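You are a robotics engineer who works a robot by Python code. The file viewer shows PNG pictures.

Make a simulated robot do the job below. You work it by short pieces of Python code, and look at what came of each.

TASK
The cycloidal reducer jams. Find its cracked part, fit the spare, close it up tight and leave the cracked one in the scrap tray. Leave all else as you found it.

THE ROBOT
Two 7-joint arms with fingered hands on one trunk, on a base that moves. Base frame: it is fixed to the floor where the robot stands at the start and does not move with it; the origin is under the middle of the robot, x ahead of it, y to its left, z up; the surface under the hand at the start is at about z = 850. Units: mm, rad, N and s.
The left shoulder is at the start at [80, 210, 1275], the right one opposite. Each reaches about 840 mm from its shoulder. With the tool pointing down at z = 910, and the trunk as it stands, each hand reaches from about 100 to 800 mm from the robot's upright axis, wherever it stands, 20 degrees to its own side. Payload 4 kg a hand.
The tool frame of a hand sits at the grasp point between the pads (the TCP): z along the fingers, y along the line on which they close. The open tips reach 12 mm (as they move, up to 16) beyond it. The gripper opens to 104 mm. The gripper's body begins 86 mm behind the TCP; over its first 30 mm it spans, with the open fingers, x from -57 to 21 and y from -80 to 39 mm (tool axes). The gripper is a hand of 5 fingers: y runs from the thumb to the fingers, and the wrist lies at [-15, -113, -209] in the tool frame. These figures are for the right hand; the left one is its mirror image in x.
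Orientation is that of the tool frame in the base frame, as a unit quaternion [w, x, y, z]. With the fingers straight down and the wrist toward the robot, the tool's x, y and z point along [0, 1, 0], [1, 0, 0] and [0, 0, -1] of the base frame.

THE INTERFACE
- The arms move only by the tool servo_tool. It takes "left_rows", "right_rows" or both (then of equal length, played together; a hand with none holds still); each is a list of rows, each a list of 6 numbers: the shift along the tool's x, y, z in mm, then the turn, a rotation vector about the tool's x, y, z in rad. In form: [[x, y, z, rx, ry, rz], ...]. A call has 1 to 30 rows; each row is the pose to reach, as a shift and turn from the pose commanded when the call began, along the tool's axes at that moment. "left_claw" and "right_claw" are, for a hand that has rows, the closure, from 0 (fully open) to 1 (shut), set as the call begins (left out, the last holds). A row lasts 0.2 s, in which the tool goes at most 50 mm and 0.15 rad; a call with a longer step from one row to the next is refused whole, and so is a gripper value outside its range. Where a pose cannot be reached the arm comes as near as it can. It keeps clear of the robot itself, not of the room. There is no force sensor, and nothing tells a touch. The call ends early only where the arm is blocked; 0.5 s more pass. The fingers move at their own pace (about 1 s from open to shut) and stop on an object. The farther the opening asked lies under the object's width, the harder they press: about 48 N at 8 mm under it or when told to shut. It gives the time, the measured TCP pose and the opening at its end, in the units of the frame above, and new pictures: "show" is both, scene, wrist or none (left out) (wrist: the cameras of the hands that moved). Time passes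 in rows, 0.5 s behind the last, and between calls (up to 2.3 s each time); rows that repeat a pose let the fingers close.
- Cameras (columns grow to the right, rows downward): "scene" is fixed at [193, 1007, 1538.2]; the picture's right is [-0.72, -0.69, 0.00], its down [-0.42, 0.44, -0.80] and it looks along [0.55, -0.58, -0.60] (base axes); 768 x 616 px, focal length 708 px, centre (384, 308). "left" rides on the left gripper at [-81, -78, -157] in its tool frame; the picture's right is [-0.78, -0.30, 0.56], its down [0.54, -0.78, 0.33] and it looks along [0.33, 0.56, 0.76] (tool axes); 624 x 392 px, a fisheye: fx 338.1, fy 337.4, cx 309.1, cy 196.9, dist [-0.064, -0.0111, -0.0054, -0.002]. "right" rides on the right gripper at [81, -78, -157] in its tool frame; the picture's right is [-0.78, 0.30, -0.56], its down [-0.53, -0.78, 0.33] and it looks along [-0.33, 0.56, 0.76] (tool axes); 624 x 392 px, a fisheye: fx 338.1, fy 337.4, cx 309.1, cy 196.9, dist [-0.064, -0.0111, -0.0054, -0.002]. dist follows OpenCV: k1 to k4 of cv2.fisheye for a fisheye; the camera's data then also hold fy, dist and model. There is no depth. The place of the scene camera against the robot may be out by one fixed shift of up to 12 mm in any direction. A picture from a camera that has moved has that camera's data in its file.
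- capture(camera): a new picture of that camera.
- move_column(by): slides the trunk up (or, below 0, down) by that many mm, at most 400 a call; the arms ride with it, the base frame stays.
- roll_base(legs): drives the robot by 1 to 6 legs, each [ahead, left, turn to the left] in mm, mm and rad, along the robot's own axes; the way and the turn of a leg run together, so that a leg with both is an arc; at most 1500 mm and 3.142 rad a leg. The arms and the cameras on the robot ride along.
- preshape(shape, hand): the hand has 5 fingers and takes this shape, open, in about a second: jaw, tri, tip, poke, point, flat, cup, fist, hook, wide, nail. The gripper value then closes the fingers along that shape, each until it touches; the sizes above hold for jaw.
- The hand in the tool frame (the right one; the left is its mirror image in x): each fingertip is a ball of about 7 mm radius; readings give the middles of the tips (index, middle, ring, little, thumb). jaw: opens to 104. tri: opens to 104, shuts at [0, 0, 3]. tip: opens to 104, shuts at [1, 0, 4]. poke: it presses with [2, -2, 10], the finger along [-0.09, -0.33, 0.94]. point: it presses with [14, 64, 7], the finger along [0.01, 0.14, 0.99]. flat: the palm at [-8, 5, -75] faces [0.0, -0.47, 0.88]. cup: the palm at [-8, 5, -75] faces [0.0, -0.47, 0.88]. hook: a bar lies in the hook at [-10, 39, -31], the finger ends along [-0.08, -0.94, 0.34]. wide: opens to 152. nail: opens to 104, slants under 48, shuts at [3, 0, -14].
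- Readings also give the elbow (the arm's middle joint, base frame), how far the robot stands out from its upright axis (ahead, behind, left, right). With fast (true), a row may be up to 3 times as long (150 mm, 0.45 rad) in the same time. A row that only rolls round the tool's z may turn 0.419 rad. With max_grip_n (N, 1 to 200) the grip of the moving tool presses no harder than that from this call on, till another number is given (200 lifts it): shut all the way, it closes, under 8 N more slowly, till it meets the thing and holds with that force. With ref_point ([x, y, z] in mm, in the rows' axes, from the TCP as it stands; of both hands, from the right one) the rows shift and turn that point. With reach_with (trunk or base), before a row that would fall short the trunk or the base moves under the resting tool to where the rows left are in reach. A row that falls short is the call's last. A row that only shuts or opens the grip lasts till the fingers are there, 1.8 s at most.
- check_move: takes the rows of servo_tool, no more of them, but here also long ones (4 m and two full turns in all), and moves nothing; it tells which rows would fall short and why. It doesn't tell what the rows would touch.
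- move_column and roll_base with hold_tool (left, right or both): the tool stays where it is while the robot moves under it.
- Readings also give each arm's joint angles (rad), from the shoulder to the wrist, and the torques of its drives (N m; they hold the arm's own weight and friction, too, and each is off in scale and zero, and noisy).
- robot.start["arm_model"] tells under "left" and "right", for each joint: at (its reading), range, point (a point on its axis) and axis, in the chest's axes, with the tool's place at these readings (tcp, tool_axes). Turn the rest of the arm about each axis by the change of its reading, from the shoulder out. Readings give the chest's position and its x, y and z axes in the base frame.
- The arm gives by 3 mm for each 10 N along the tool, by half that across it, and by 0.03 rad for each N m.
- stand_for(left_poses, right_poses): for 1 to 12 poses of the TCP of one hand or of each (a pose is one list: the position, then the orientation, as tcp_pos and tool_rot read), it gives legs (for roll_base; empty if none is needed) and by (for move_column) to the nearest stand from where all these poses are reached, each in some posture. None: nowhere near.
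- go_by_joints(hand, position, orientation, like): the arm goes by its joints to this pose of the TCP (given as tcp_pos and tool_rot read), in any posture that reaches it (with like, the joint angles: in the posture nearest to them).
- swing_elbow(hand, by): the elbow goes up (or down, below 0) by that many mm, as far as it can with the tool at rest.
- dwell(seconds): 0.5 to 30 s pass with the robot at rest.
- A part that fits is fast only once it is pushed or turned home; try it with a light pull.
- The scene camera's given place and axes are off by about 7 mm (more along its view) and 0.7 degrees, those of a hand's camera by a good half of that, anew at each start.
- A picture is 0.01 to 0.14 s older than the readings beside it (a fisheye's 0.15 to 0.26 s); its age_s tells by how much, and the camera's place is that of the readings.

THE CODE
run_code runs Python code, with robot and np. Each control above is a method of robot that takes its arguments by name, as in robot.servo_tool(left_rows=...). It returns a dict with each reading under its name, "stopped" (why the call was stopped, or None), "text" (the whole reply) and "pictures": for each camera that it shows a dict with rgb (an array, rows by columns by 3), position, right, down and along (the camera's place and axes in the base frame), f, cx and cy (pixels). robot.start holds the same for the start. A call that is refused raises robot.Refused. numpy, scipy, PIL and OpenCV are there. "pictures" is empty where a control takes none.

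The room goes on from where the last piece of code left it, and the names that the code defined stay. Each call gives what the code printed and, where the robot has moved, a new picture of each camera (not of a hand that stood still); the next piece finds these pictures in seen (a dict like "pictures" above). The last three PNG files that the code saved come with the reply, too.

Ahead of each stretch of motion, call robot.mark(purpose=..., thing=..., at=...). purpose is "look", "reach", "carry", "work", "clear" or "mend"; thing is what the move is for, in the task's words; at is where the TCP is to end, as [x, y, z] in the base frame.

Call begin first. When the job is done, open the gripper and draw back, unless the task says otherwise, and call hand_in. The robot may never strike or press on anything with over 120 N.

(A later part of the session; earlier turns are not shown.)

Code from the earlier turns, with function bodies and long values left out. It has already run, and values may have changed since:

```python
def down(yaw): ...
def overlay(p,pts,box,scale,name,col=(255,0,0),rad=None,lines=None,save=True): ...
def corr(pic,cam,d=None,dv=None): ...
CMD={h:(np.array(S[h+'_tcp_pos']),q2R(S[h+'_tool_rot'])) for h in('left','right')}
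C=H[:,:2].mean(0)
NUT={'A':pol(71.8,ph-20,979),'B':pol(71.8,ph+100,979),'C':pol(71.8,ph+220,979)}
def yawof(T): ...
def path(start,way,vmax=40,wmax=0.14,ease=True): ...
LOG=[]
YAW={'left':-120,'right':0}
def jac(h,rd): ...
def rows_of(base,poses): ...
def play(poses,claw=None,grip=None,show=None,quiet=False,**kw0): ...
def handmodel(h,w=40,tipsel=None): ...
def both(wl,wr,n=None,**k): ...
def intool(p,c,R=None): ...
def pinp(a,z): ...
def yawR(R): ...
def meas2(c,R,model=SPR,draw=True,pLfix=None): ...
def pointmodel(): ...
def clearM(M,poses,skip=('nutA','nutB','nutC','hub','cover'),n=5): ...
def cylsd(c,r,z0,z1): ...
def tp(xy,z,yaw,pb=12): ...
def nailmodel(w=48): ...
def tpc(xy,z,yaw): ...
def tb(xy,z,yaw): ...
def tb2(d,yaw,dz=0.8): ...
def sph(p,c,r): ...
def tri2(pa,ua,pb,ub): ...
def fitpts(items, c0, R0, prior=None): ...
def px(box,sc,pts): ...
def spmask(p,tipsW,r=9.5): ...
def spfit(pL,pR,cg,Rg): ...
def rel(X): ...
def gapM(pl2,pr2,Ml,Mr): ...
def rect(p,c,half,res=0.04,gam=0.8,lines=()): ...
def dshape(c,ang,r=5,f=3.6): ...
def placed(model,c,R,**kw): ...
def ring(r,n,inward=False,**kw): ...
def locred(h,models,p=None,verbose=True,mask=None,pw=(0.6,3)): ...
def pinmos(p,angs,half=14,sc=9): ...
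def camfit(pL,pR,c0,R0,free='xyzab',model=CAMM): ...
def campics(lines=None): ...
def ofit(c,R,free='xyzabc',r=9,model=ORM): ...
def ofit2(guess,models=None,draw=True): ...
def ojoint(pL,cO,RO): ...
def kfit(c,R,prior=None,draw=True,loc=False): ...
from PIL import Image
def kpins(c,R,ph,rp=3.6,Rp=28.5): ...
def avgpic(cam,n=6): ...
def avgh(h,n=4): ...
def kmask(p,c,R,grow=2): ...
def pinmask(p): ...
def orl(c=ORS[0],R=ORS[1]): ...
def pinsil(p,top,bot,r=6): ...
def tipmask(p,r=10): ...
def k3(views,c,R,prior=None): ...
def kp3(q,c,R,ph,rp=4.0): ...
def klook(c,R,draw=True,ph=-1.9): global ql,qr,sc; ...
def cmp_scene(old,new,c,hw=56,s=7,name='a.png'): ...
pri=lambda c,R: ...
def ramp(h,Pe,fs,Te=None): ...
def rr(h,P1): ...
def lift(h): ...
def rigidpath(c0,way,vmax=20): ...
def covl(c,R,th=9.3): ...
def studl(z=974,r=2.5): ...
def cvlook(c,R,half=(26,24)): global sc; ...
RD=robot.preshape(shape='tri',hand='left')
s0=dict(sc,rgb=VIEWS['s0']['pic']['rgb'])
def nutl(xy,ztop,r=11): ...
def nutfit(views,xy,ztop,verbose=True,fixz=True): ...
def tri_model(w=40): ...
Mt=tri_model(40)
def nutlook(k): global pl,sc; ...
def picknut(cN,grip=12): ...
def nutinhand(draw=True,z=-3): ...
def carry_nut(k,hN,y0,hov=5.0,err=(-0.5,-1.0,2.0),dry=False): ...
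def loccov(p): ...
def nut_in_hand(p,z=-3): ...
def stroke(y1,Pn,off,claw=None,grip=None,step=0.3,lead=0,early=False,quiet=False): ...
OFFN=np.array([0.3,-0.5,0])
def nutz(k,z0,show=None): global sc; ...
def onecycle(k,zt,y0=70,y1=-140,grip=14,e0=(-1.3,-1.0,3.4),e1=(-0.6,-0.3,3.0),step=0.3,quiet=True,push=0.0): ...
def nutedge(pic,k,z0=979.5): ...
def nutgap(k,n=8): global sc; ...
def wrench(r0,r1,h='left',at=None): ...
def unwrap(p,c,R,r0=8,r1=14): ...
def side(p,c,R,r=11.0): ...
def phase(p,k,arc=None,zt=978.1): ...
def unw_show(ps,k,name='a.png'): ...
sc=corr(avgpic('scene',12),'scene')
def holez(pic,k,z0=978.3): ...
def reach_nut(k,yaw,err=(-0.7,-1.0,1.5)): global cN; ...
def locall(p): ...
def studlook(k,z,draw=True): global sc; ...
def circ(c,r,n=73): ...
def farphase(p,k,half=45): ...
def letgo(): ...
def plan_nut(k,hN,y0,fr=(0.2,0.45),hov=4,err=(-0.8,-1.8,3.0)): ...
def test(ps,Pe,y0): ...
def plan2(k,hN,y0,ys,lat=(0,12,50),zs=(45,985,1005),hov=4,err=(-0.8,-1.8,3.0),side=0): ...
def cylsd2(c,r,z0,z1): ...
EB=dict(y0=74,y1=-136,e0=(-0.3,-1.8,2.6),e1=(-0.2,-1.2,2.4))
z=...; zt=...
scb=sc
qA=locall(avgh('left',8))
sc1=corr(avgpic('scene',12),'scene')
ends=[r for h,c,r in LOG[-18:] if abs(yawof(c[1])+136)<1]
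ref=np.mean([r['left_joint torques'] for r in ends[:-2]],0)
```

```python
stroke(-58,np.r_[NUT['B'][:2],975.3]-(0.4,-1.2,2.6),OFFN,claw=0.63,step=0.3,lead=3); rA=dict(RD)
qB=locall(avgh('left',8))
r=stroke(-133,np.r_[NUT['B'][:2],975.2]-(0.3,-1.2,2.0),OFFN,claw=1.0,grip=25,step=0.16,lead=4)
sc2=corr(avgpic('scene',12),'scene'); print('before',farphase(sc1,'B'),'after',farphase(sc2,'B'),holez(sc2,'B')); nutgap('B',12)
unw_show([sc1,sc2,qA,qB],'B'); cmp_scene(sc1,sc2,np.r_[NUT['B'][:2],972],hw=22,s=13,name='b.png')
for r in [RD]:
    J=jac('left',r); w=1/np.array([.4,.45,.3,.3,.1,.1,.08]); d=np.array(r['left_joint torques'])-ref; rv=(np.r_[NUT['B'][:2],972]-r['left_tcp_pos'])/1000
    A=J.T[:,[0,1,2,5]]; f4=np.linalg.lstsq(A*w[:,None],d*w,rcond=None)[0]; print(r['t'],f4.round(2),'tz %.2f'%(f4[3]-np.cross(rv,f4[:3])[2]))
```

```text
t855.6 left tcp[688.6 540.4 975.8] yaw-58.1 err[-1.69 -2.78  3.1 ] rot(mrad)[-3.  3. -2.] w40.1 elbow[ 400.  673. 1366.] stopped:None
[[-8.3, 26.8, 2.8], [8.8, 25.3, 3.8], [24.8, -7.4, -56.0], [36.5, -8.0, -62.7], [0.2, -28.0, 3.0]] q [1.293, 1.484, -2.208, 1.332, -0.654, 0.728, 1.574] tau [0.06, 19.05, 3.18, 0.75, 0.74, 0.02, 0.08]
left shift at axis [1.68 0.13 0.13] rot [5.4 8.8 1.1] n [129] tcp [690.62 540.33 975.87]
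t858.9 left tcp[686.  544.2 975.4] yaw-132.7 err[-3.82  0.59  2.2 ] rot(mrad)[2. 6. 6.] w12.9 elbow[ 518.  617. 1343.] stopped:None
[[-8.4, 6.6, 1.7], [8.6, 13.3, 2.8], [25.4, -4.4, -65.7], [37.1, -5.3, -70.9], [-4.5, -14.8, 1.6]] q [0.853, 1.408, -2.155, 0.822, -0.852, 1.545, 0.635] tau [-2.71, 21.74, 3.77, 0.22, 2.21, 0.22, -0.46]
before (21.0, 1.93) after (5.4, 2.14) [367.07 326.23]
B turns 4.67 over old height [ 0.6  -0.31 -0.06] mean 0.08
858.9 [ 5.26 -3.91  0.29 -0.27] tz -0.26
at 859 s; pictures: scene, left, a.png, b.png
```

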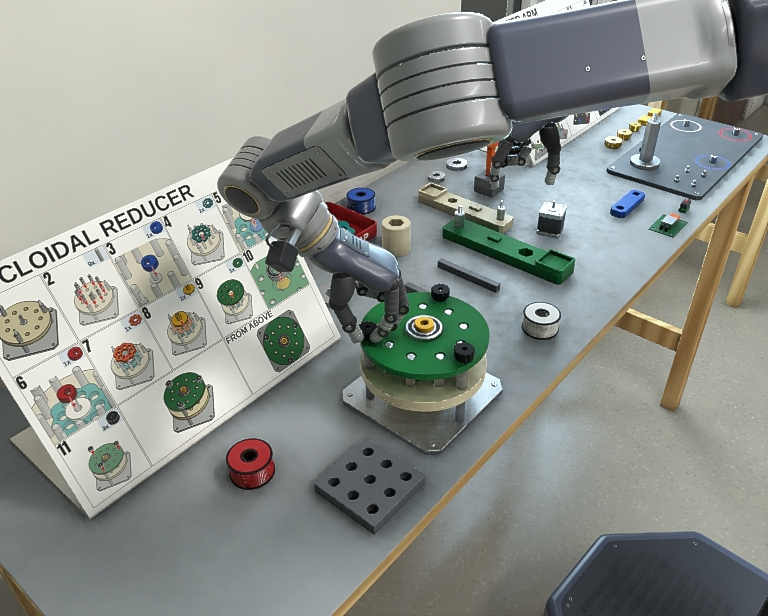

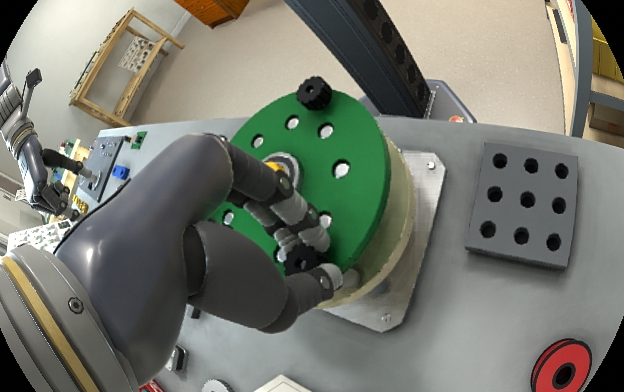

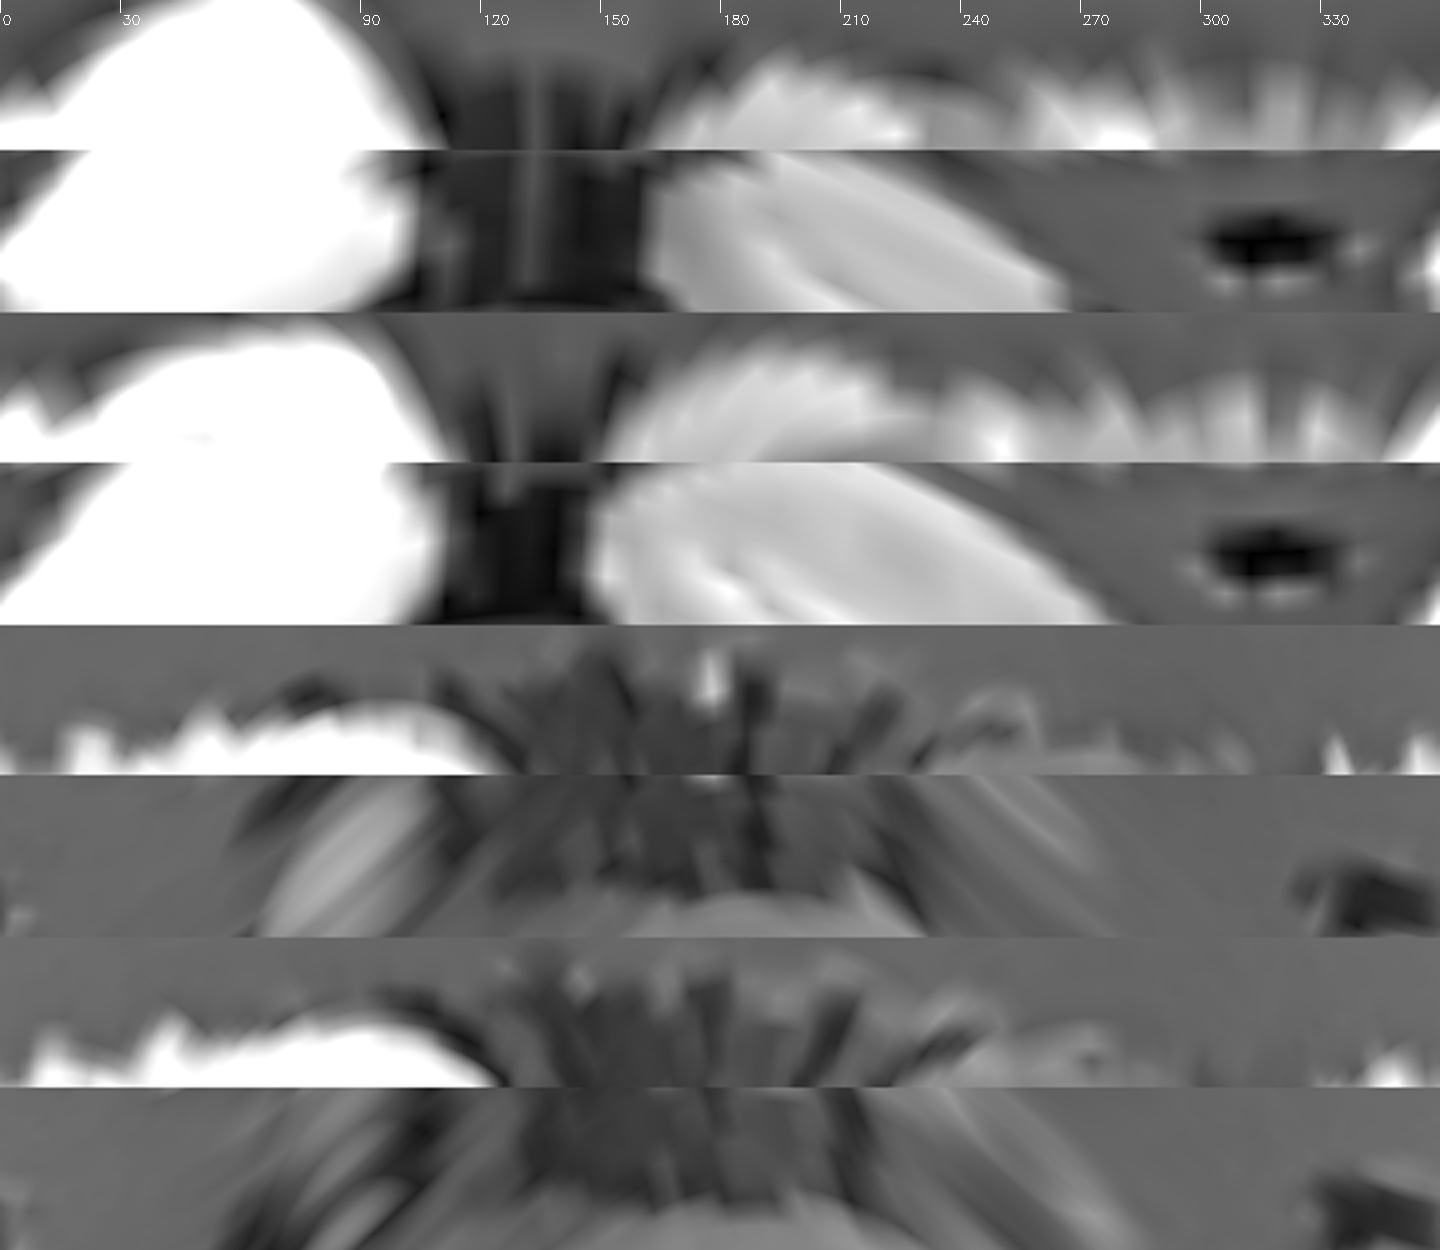

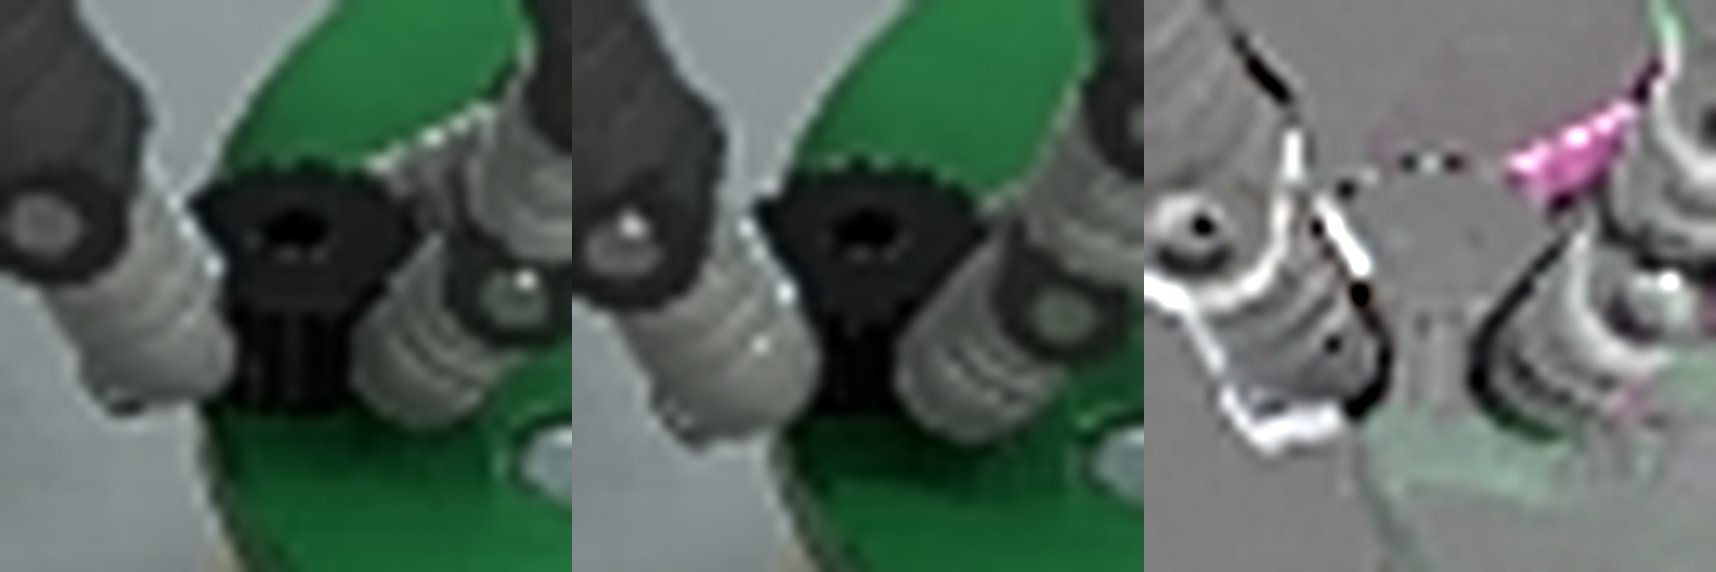

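```python
stroke(-88,np.r_[NUT['B'][:2],975.3]-(-0.2,-1.6,2.6),OFFN,claw=0.63,step=0.3,lead=3); rA=dict(RD)
qC=locall(avgh('left',8)); sc3=corr(avgpic('scene',16),'scene')
print(farphase(sc3,'B'),holez(sc3,'B'),holez(s0,'B')); nutgap('B',12)
cmp_scene(s0,sc3,np.r_[NUT['B'][:2],972],hw=22,s=13,name='b.png')
im=overlay(qC,None,(255,205,375,325),8,'x',save=False); Image.fromarray((255*(im/255.)**0.55).astype(np.uint8)).save('a.png')
```

```text
t860.8 left tcp[690.3 542.  976.1] yaw-87.9 err[-0.3  -1.66  3.4 ] rot(mrad)[-2.  6.  1.] w41.3 elbow[ 448.  661. 1350.] stopped:None
[[-8.5, 27.3, 3.7], [7.8, 25.9, 4.2], [25.5, -7.3, -54.9], [36.3, -7.8, -61.1], [0.0, -28.4, 2.2]] q [1.134, 1.421, -2.126, 1.072, -0.712, 1.154, 1.194] tau [0.25, 20.04, 2.89, 0.53, 0.87, 0.26, -0.03]
left shift at axis [-0.08 -0.25 -0.92] rot [ 5.7  5.  -1.8] n [156] tcp [690.56 541.41 975.3 ]
(7.5, 1.45) [367.52 326.51] [367.32 326.41]
B turns 4.67 over old height [-0.47 -0.81  0.32] mean -0.32
at 861 s; pictures: scene, left, b.png, a.png
```

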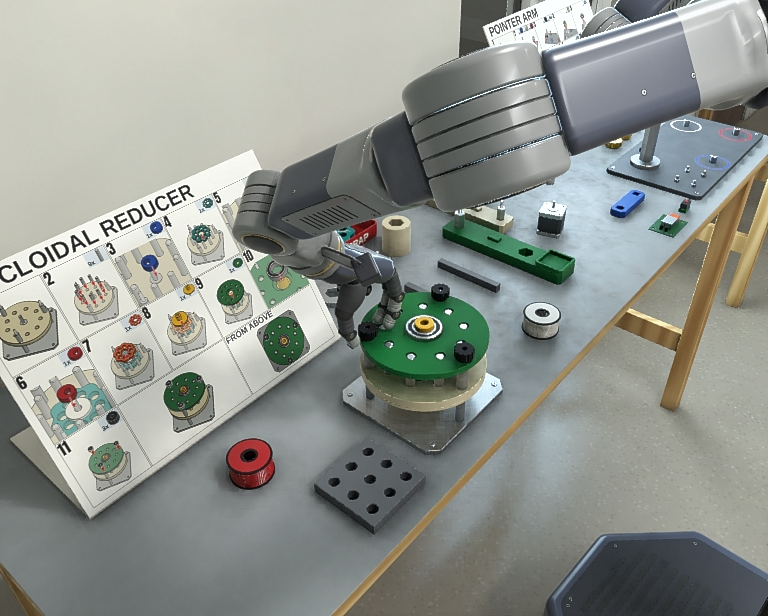

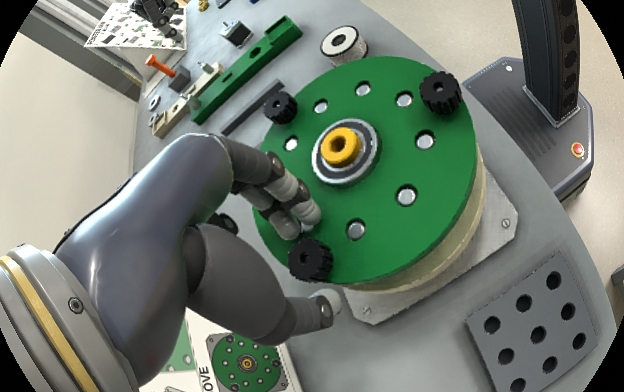

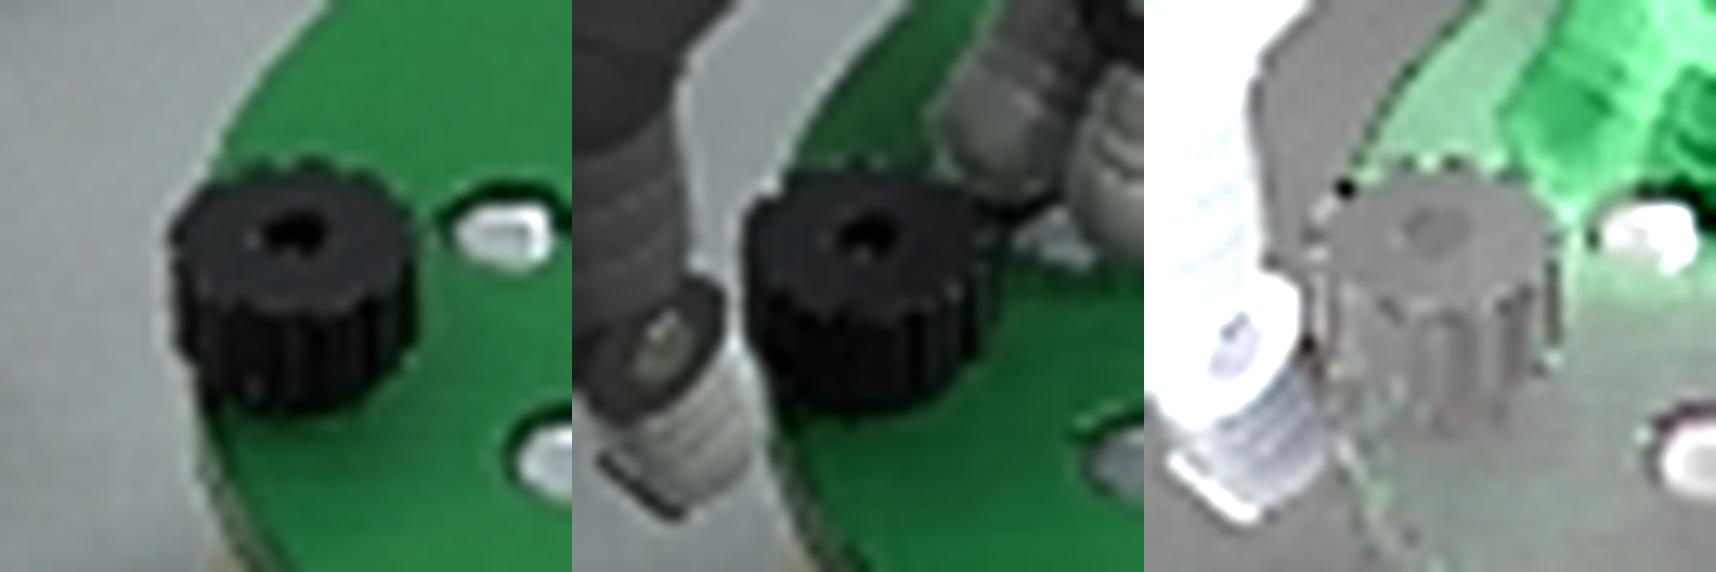

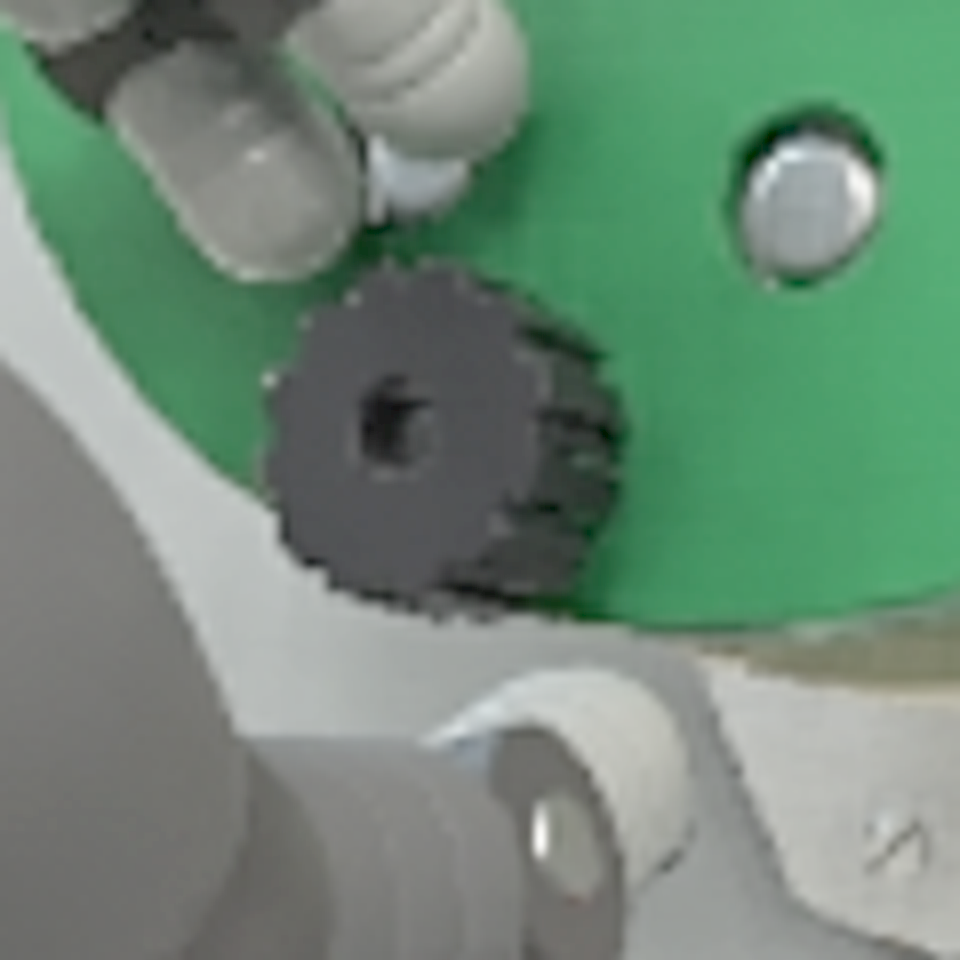

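```python
def tz(r,k,ref):
    J=jac('left',r); w=1/np.array([.4,.45,.3,.3,.1,.1,.08]); d=np.array(r['left_joint torques'])-ref; rv=(np.r_[NUT[k][:2],972]-r['left_tcp_pos'])/1000
    A=J.T[:,[0,1,2,5]]; f4=np.linalg.lstsq(A*w[:,None],d*w,rcond=None)[0]; print(r['t'],f4.round(2),'tz %.2f'%(f4[3]-np.cross(rv,f4[:3])[2]))
r=stroke(-140,np.r_[NUT['B'][:2],975.2]-(0.0,-1.4,2.2),OFFN,claw=1.0,grip=25,step=0.15,lead=4); tz(r,'B',ref)
sc4=corr(avgpic('scene',12),'scene'); print('before',farphase(sc2,'B'),farphase(sc3,'B'),'after',farphase(sc4,'B'),holez(sc4,'B'))
unw_show([sc2,sc3,sc4],'B'); cmp_scene(sc2,sc4,np.r_[NUT['B'][:2],972],hw=22,s=13,name='b.png')
```

```text
t863.7 left tcp[690.3 539.8 976.2] yaw-139.9 err[ 0.19 -4.08  3.2 ] rot(mrad)[1. 6. 2.] w14.4 elbow[ 528.  607. 1344.] stopped:None
[[-8.2, 12.8, 4.1], [9.0, 10.1, 3.5], [24.6, -4.5, -64.4], [38.2, -5.8, -70.3], [-10.1, -17.2, 1.9]] q [0.813, 1.405, -2.149, 0.806, -0.899, 1.581, 0.557] tau [0.86, 21.89, 1.15, -0.18, -0.34, 1.39, -0.03]
863.7 [-1.44  4.24 -0.7  -0.4 ] tz -0.41
before (5.4, 2.14) (7.5, 1.45) after (3.8, 1.78) [367.15 326.23]
at 864 s; pictures: scene, left, a.png, b.png
```

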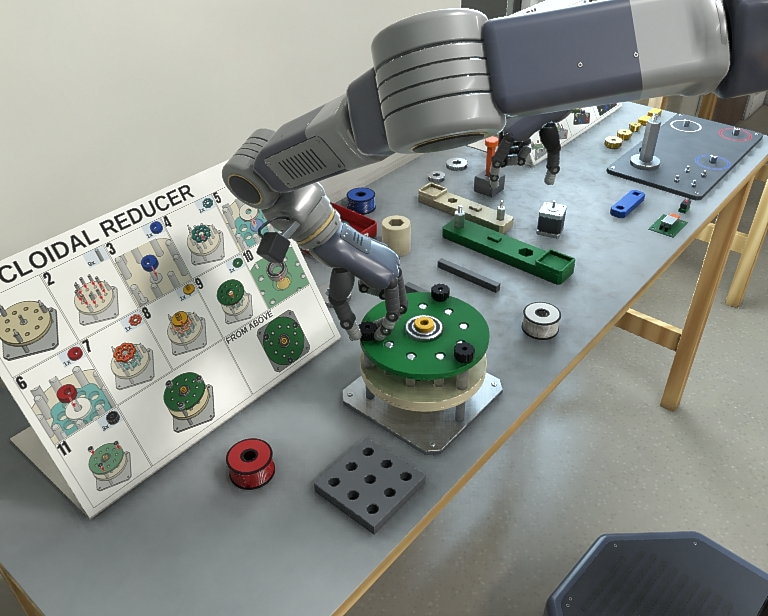

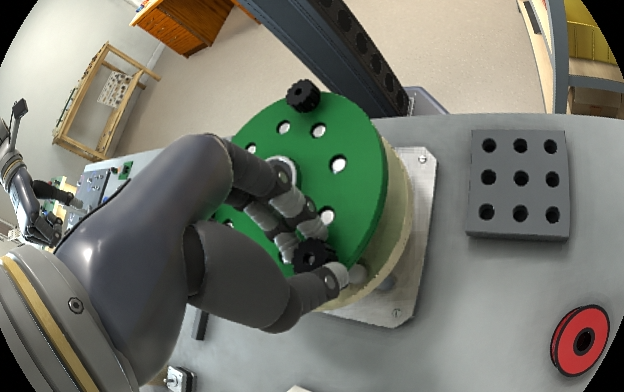

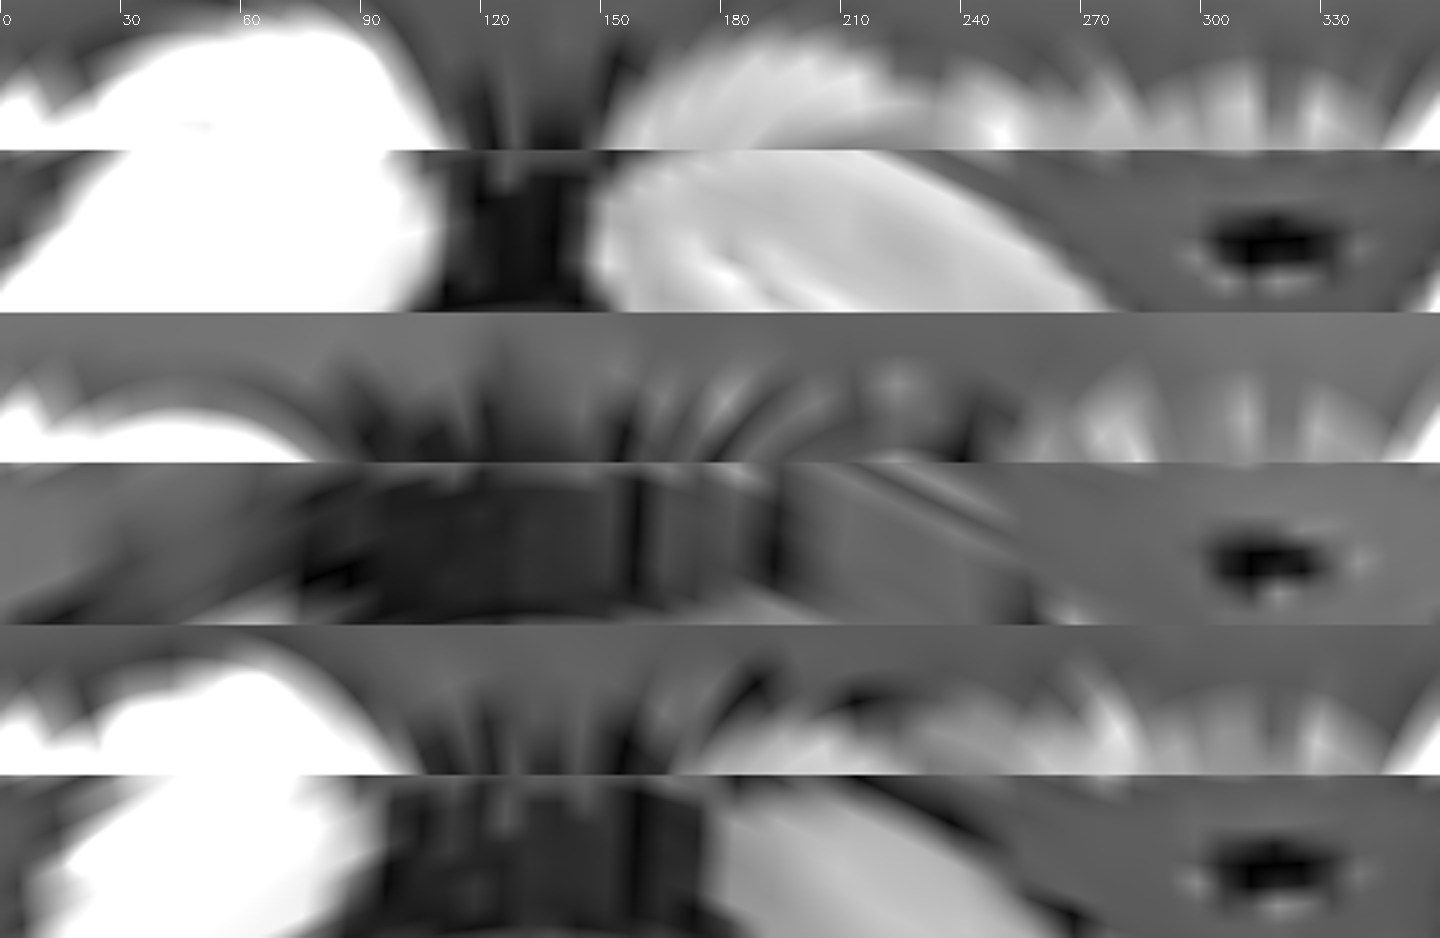

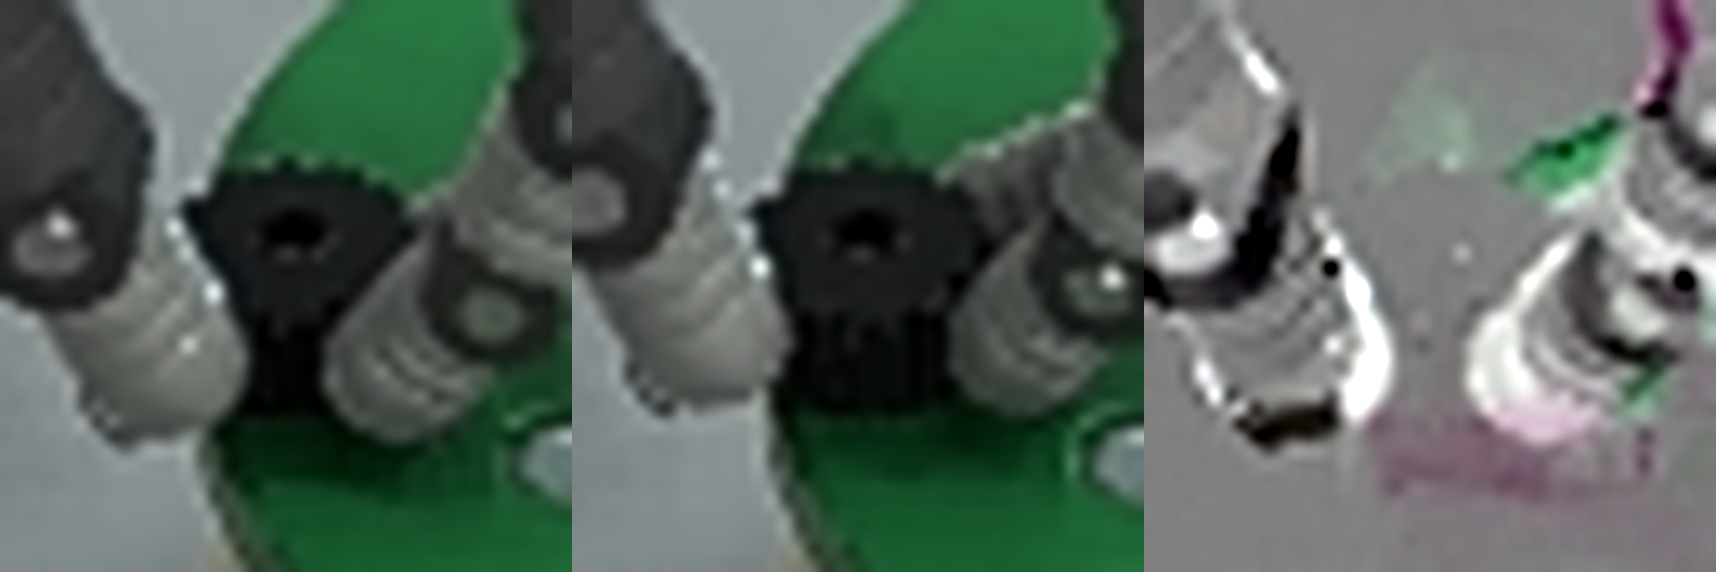

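```python
letgo()
scB=corr(avgpic('scene',12),'scene'); print('B',farphase(scB,'B'),holez(scB,'B'))
T=down(-88); Pe=np.r_[NUT['A'][:2],975.1]-(-0.8,-1.6,2.6)-T@OFFN; P=CMD['left'][0]
ps=path(CMD['left'],[(np.r_[P[:2]+(Pe[:2]-P[:2])*0.15,1005],down(-132)),(np.r_[Pe[:2]+[0,4],1003],T),(Pe+[0,0,20],T)],vmax=30); ps+=[ps[-1]]
print(len(ps),clearM(Mt,ps,('pcover','pbear','table')))
robot.mark(purpose='reach',thing='nut',at=list(Pe))
r=play({'left':ps}); YAW['left']=-88
qh=locall(avgh('left',3)); print('nut in tool',intool(qh,np.r_[NUT['A'][:2],978.1]).round(2))
```

```text
t866.1 left tcp[ 688.6  540.5 1003.5] yaw-140.1 err[-1.51 -3.38  2.5 ] rot(mrad)[ 1.  6. -1.] w38.7 elbow[ 520.  616. 1362.] stopped:None
B (7.9, 2.63) [367.36 326.33]
9 [('nutA', (10.7, [-1.0, 27.0, 4.0])), ('nutB', (14.4, [0.0, -28.0, 3.0])), ('cover', (17.7, [0.0, -28.0, 3.0])), ('postA', (18.9, [-1.0, 27.0, 4.0])), ('hub', (19.1, [-9.0, 27.0, 4.0]))]
t868.1 left tcp[675.4 416.9 994.9] yaw-87.9 err[-2.46 -2.77  2.4 ] rot(mrad)[6. 2. 1.] w38.7 elbow[ 467.  649. 1378.] stopped:None
left shift at axis [0.62 0.45 0.78] rot [3.9 0.8 0.2] n [100] tcp [676.08 417.1  995.39]
nut in tool [ 1.35 -1.25 17.3 ]
at 868 s; pictures: scene, left
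```

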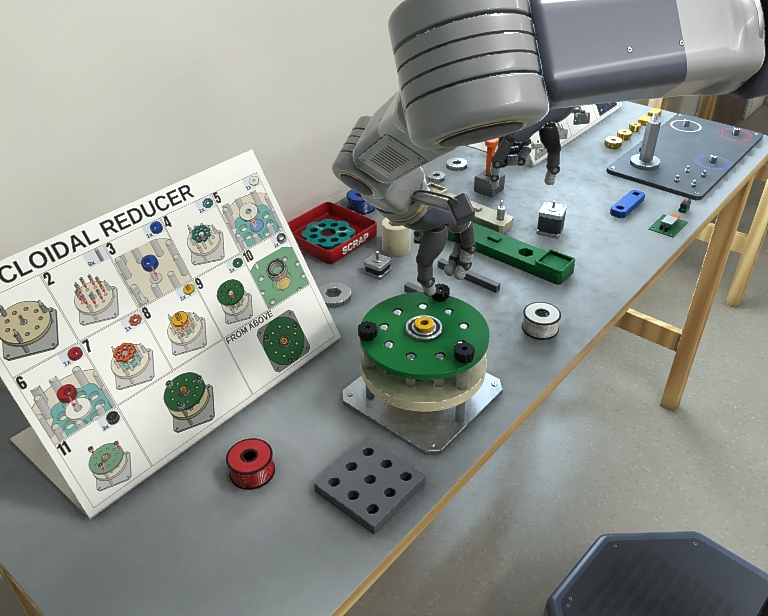

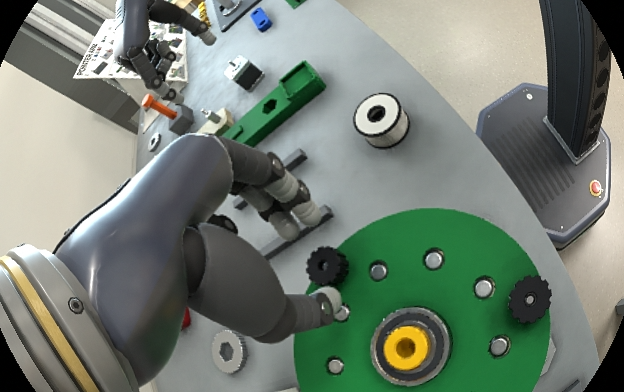

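```python
scP=corr(avgpic('scene',12),'scene')
P,T=CMD['left']; d=np.array([0.5,0.3,-20])
play({'left':[(P+d*f,T) for f in(0.25,0.65,0.92,1)]},quiet=True)
robot.mark(purpose='work',thing='nut',at=[677.3,418.6,975])
r=stroke(-136,np.r_[NUT['A'][:2],975.1]-(-0.8,-1.4,2.2),OFFN,claw=1.0,grip=25,step=0.15,lead=4)
tz(r,'A',np.array([-0.78,20.1,3.33,0.5,1.51,0.52,-0.01]))
scQ=corr(avgpic('scene',12),'scene'); print('before',farphase(scB,'A'),'after',farphase(scQ,'A'),holez(scQ,'A'))
unw_show([scB,scQ],'A')
```

```text
t871.9 left tcp[674.7 420.1 974.6] yaw-136.0 err[-2.87  0.26  1.7 ] rot(mrad)[-1. 13. -1.] w9.7 elbow[ 540.  599. 1353.] stopped:None
[[-9.0, 6.5, 2.2], [9.3, 10.8, 3.2], [25.7, -5.6, -63.9], [35.1, -5.5, -69.6], [-7.0, -10.5, 0.4]] q [0.75, 1.445, -2.154, 1.138, -0.834, 1.347, 0.904] tau [-1.66, 20.61, 4.85, -0.19, 2.03, -0.61, -0.41]
871.9 [ 4.67 -2.95 -0.41 -0.12] tz -0.12
before (7.9, 4.01) after (6.0, 4.07) [440.02 287.93]
at 872 s; pictures: scene, left, a.png
```

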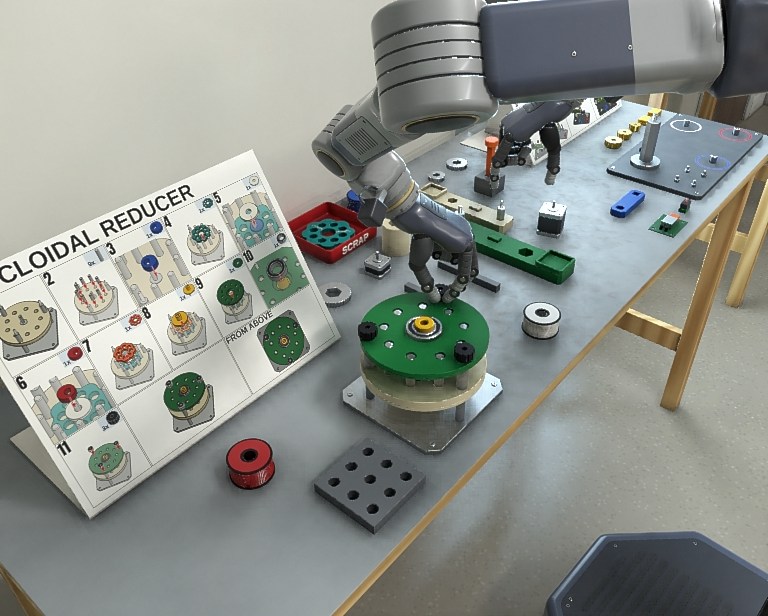

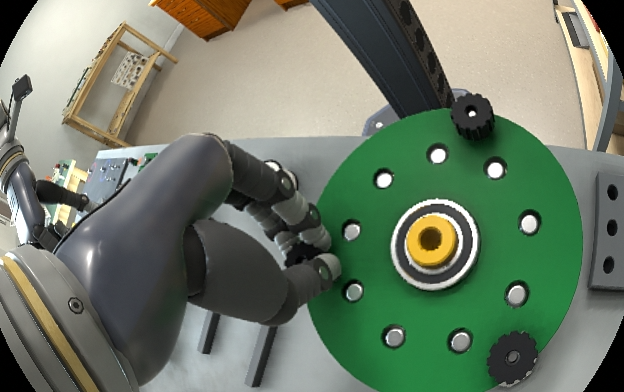

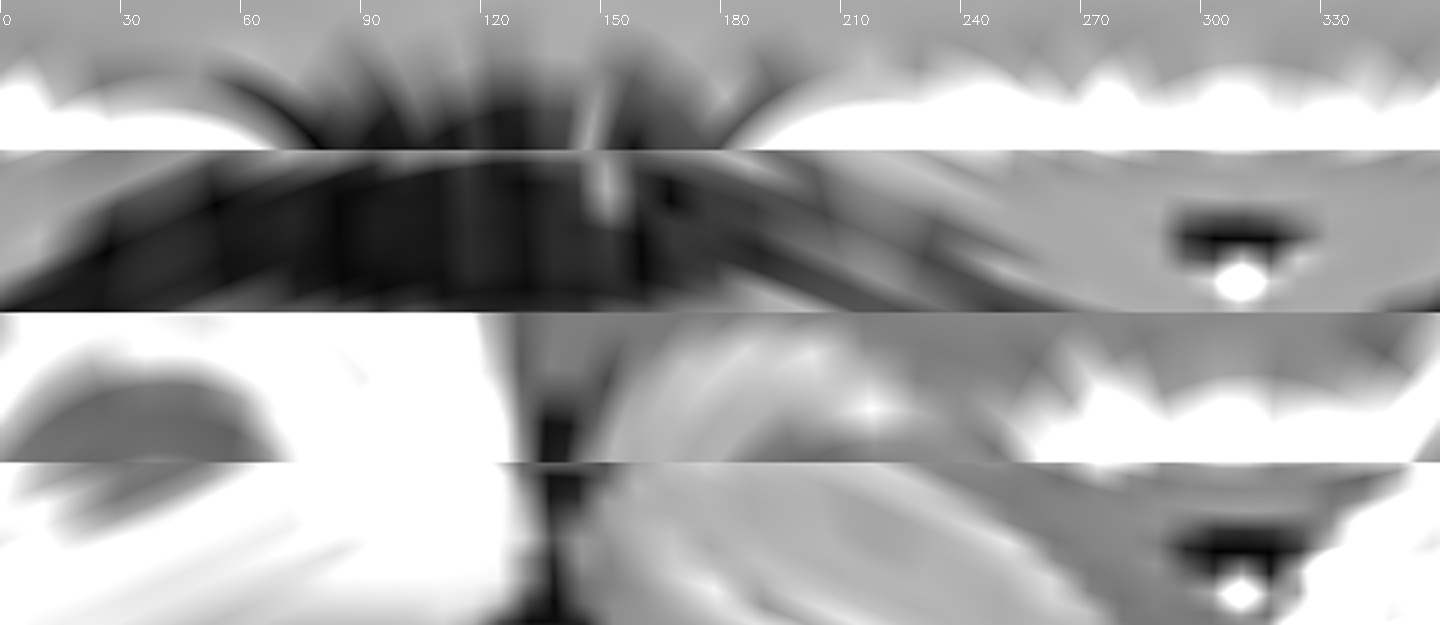

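```python
letgo()
Pl=np.array([520,560,1100.]); Pr=np.array([620,20,1090.])
pp=both([(CMD['left'][0]+[-15,5,40],down(-125)),(Pl,down(-60))],[(Pr,down(25))],vmax=38)
print(len(pp['left']),clearM(tri_model(104),pp['left'],('pcover','pbear')),clearM(handmodel('right',104),pp['right'],('pcover','pbear')))
robot.mark(purpose='clear',thing='cycloidal reducer',at=list(Pl))
r=play(pp,claw=0.0); YAW['left']=-60
sF=corr(avgpic('scene',16),'scene')
for k in 'ABC': print(k,holez(sF,k),holez(s0,k),farphase(sF,k),(nutedge(sF,k,978.5)-nutedge(s0,k,978.5)).round(2))
cmp_scene(s0,sF,np.r_[C[:2],945],hw=90,s=3.4,name='a.png')
Image.fromarray(np.hstack([s0['rgb'],sF['rgb']])).save('b.png')
```

```text
t874.3 left tcp[ 677.1  417.2 1003.1] yaw-136.1 err[-0.47 -2.64  2.2 ] rot(mrad)[ 1.  6. -1.] w38.4 elbow[ 537.  604. 1368.] stopped:None
11 [('cover', (39.9, [0.0, -60.0, 3.0])), ('pins', (42.9, [0.0, -60.0, 3.0])), ('nutA', (48.4, [0.0, -60.0, 3.0])), ('hub', (56.1, [0.0, -60.0, 3.0])), ('postA', (58.2, [0.0, -60.0, 3.0]))] [('motor', (98.4, [-0.0, -60.0, 3.0])), ('gtray', (115.1, [-0.0, -60.0, 3.0])), ('green', (124.1, [-0.0, -60.0, 3.0])), ('gpost', (126.1, [1.0, 59.0, 4.0])), ('bar2', (144.0, [1.0, 59.0, 4.0]))]
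left hand would fall short: row 11 (row 11: joint 1, 6 at its end (1 is at the shoulder); short by 13.0 mm and 0.07 rad; another posture of the arm reaches the last pose; with reach_with the robot looks for a place from which the rows are in reach)
left fingertips at the last pose, as now bent (base frame): [[525.0, 531.0, 1099.0], [540.0, 540.0, 1099.0], [538.0, 576.0, 1158.0], [547.0, 583.0, 1165.0], [506.0, 581.0, 1100.0]]
right fingertips at the last pose, as now bent (base frame): [[664.0, 40.0, 1088.0], [624.0, 12.0, 1139.0], [628.0, -4.0, 1147.0], [632.0, -15.0, 1154.0], [583.0, 3.0, 1089.0]]
Traceback (most recent call last):
  File "code305", line 6, in <module>
    r=play(pp,claw=0.0); YAW['left']=-60
  File "code37", line 37, in play
    r=servo(**kw)
  File "code37", line 11, in servo
    if 'fall short' in t: print(t); raise RuntimeError('check failed, nothing moved')
                                    ^^^^^^^^^^^^^^^^^^^^^^^^^^^^^^^^^^^^^^^^^^^^^^^^^
RuntimeError: check failed, nothing moved
at 874 s; pictures: scene, left
```

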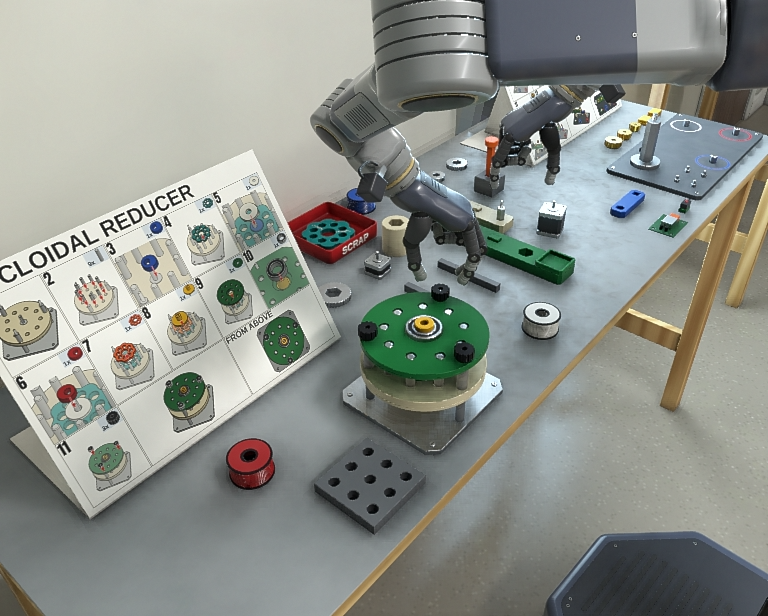

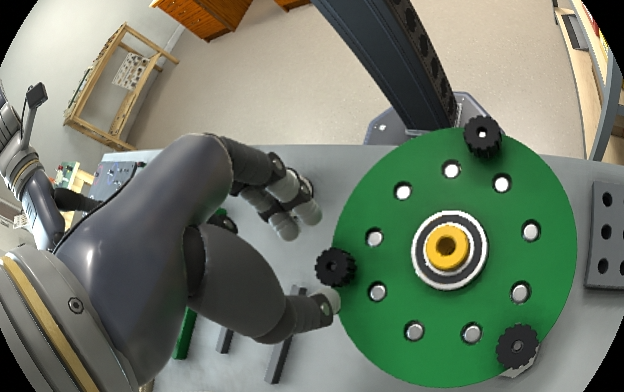

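```python
Pr=np.array([620,0,1070.]); chosen=None
for Pl,yw in [((520,360,1060),-110),((530,380,1060),-120),((540,400,1060),-100),((560,420,1070),-110)]:
    Pl=np.array(Pl,float); pp=both([(CMD['left'][0]+[-15,-5,30],down(-133)),(Pl,down(yw))],[(Pr,down(30))],vmax=38)
    t=robot.check_move(left_rows=rows_of(CMD['left'],pp['left']),right_rows=rows_of(CMD['right'],pp['right']))['text'].split('\n')[0]; print(Pl,yw,t[:120])
    if 'short' not in t: chosen=(Pl,yw,pp); break
Pl,yw,pp=chosen
print(clearM(tri_model(104),pp['left'],('pcover','pbear')),gapM(pp['left'],pp['right'],tri_model(104),handmodel('right',104)))
robot.mark(purpose='clear',thing='cycloidal reducer',at=list(Pl))
r=play(pp,claw=0.0); YAW['left']=yw
sF=corr(avgpic('scene',16),'scene')
for k in 'ABC': print(k,holez(sF,k),holez(s0,k),farphase(sF,k),(nutedge(sF,k,978.5)-nutedge(s0,k,978.5)).round(2))
cmp_scene(s0,sF,np.r_[C[:2],945],hw=90,s=3.4,name='a.png')
Image.fromarray(np.hstack([s0['rgb'],sF['rgb']])).save('b.png')
```

```text
[ 520.  360. 1060.] -110 every row is in reach
[('cover', (40.1, [0.0, -60.0, 3.0])), ('pins', (44.3, [0.0, -60.0, 3.0])), ('nutA', (44.9, [0.0, -60.0, 3.0])), ('postA', (54.5, [0.0, -60.0, 3.0])), ('hub', (56.8, [0.0, -60.0, 3.0]))] [185, 202, 219, 236, 240, 245, 247]
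t876.7 left tcp[ 519.6  358.1 1061.8] yaw-110.3 err[-0.4 -1.9  1.8] rot(mrad)[ 6.  1. -5.] w101.2 elbow[ 429.  656. 1451.] stopped:None
t876.7 right tcp[ 622.7    1.9 1071.3] yaw30.0 err[2.7 1.9 1.3] rot(mrad)[ 6.  3. -0.] w98.9 elbow[ 438. -324. 1417.] stopped:None
A [440.3  287.95] [440.26 287.93] (7.8, 4.21) [-0.1   0.05  1.19]
B [367.35 326.37] [367.32 326.41] (8.6, 2.42) [ 0.2  -0.4   0.15]
C [464.12 347.98] [464.12 347.63] (0.8, 3.69) [-0.05 -0.31  0.31]
at 877 s; pictures: scene, right, left, a.png, b.png
```

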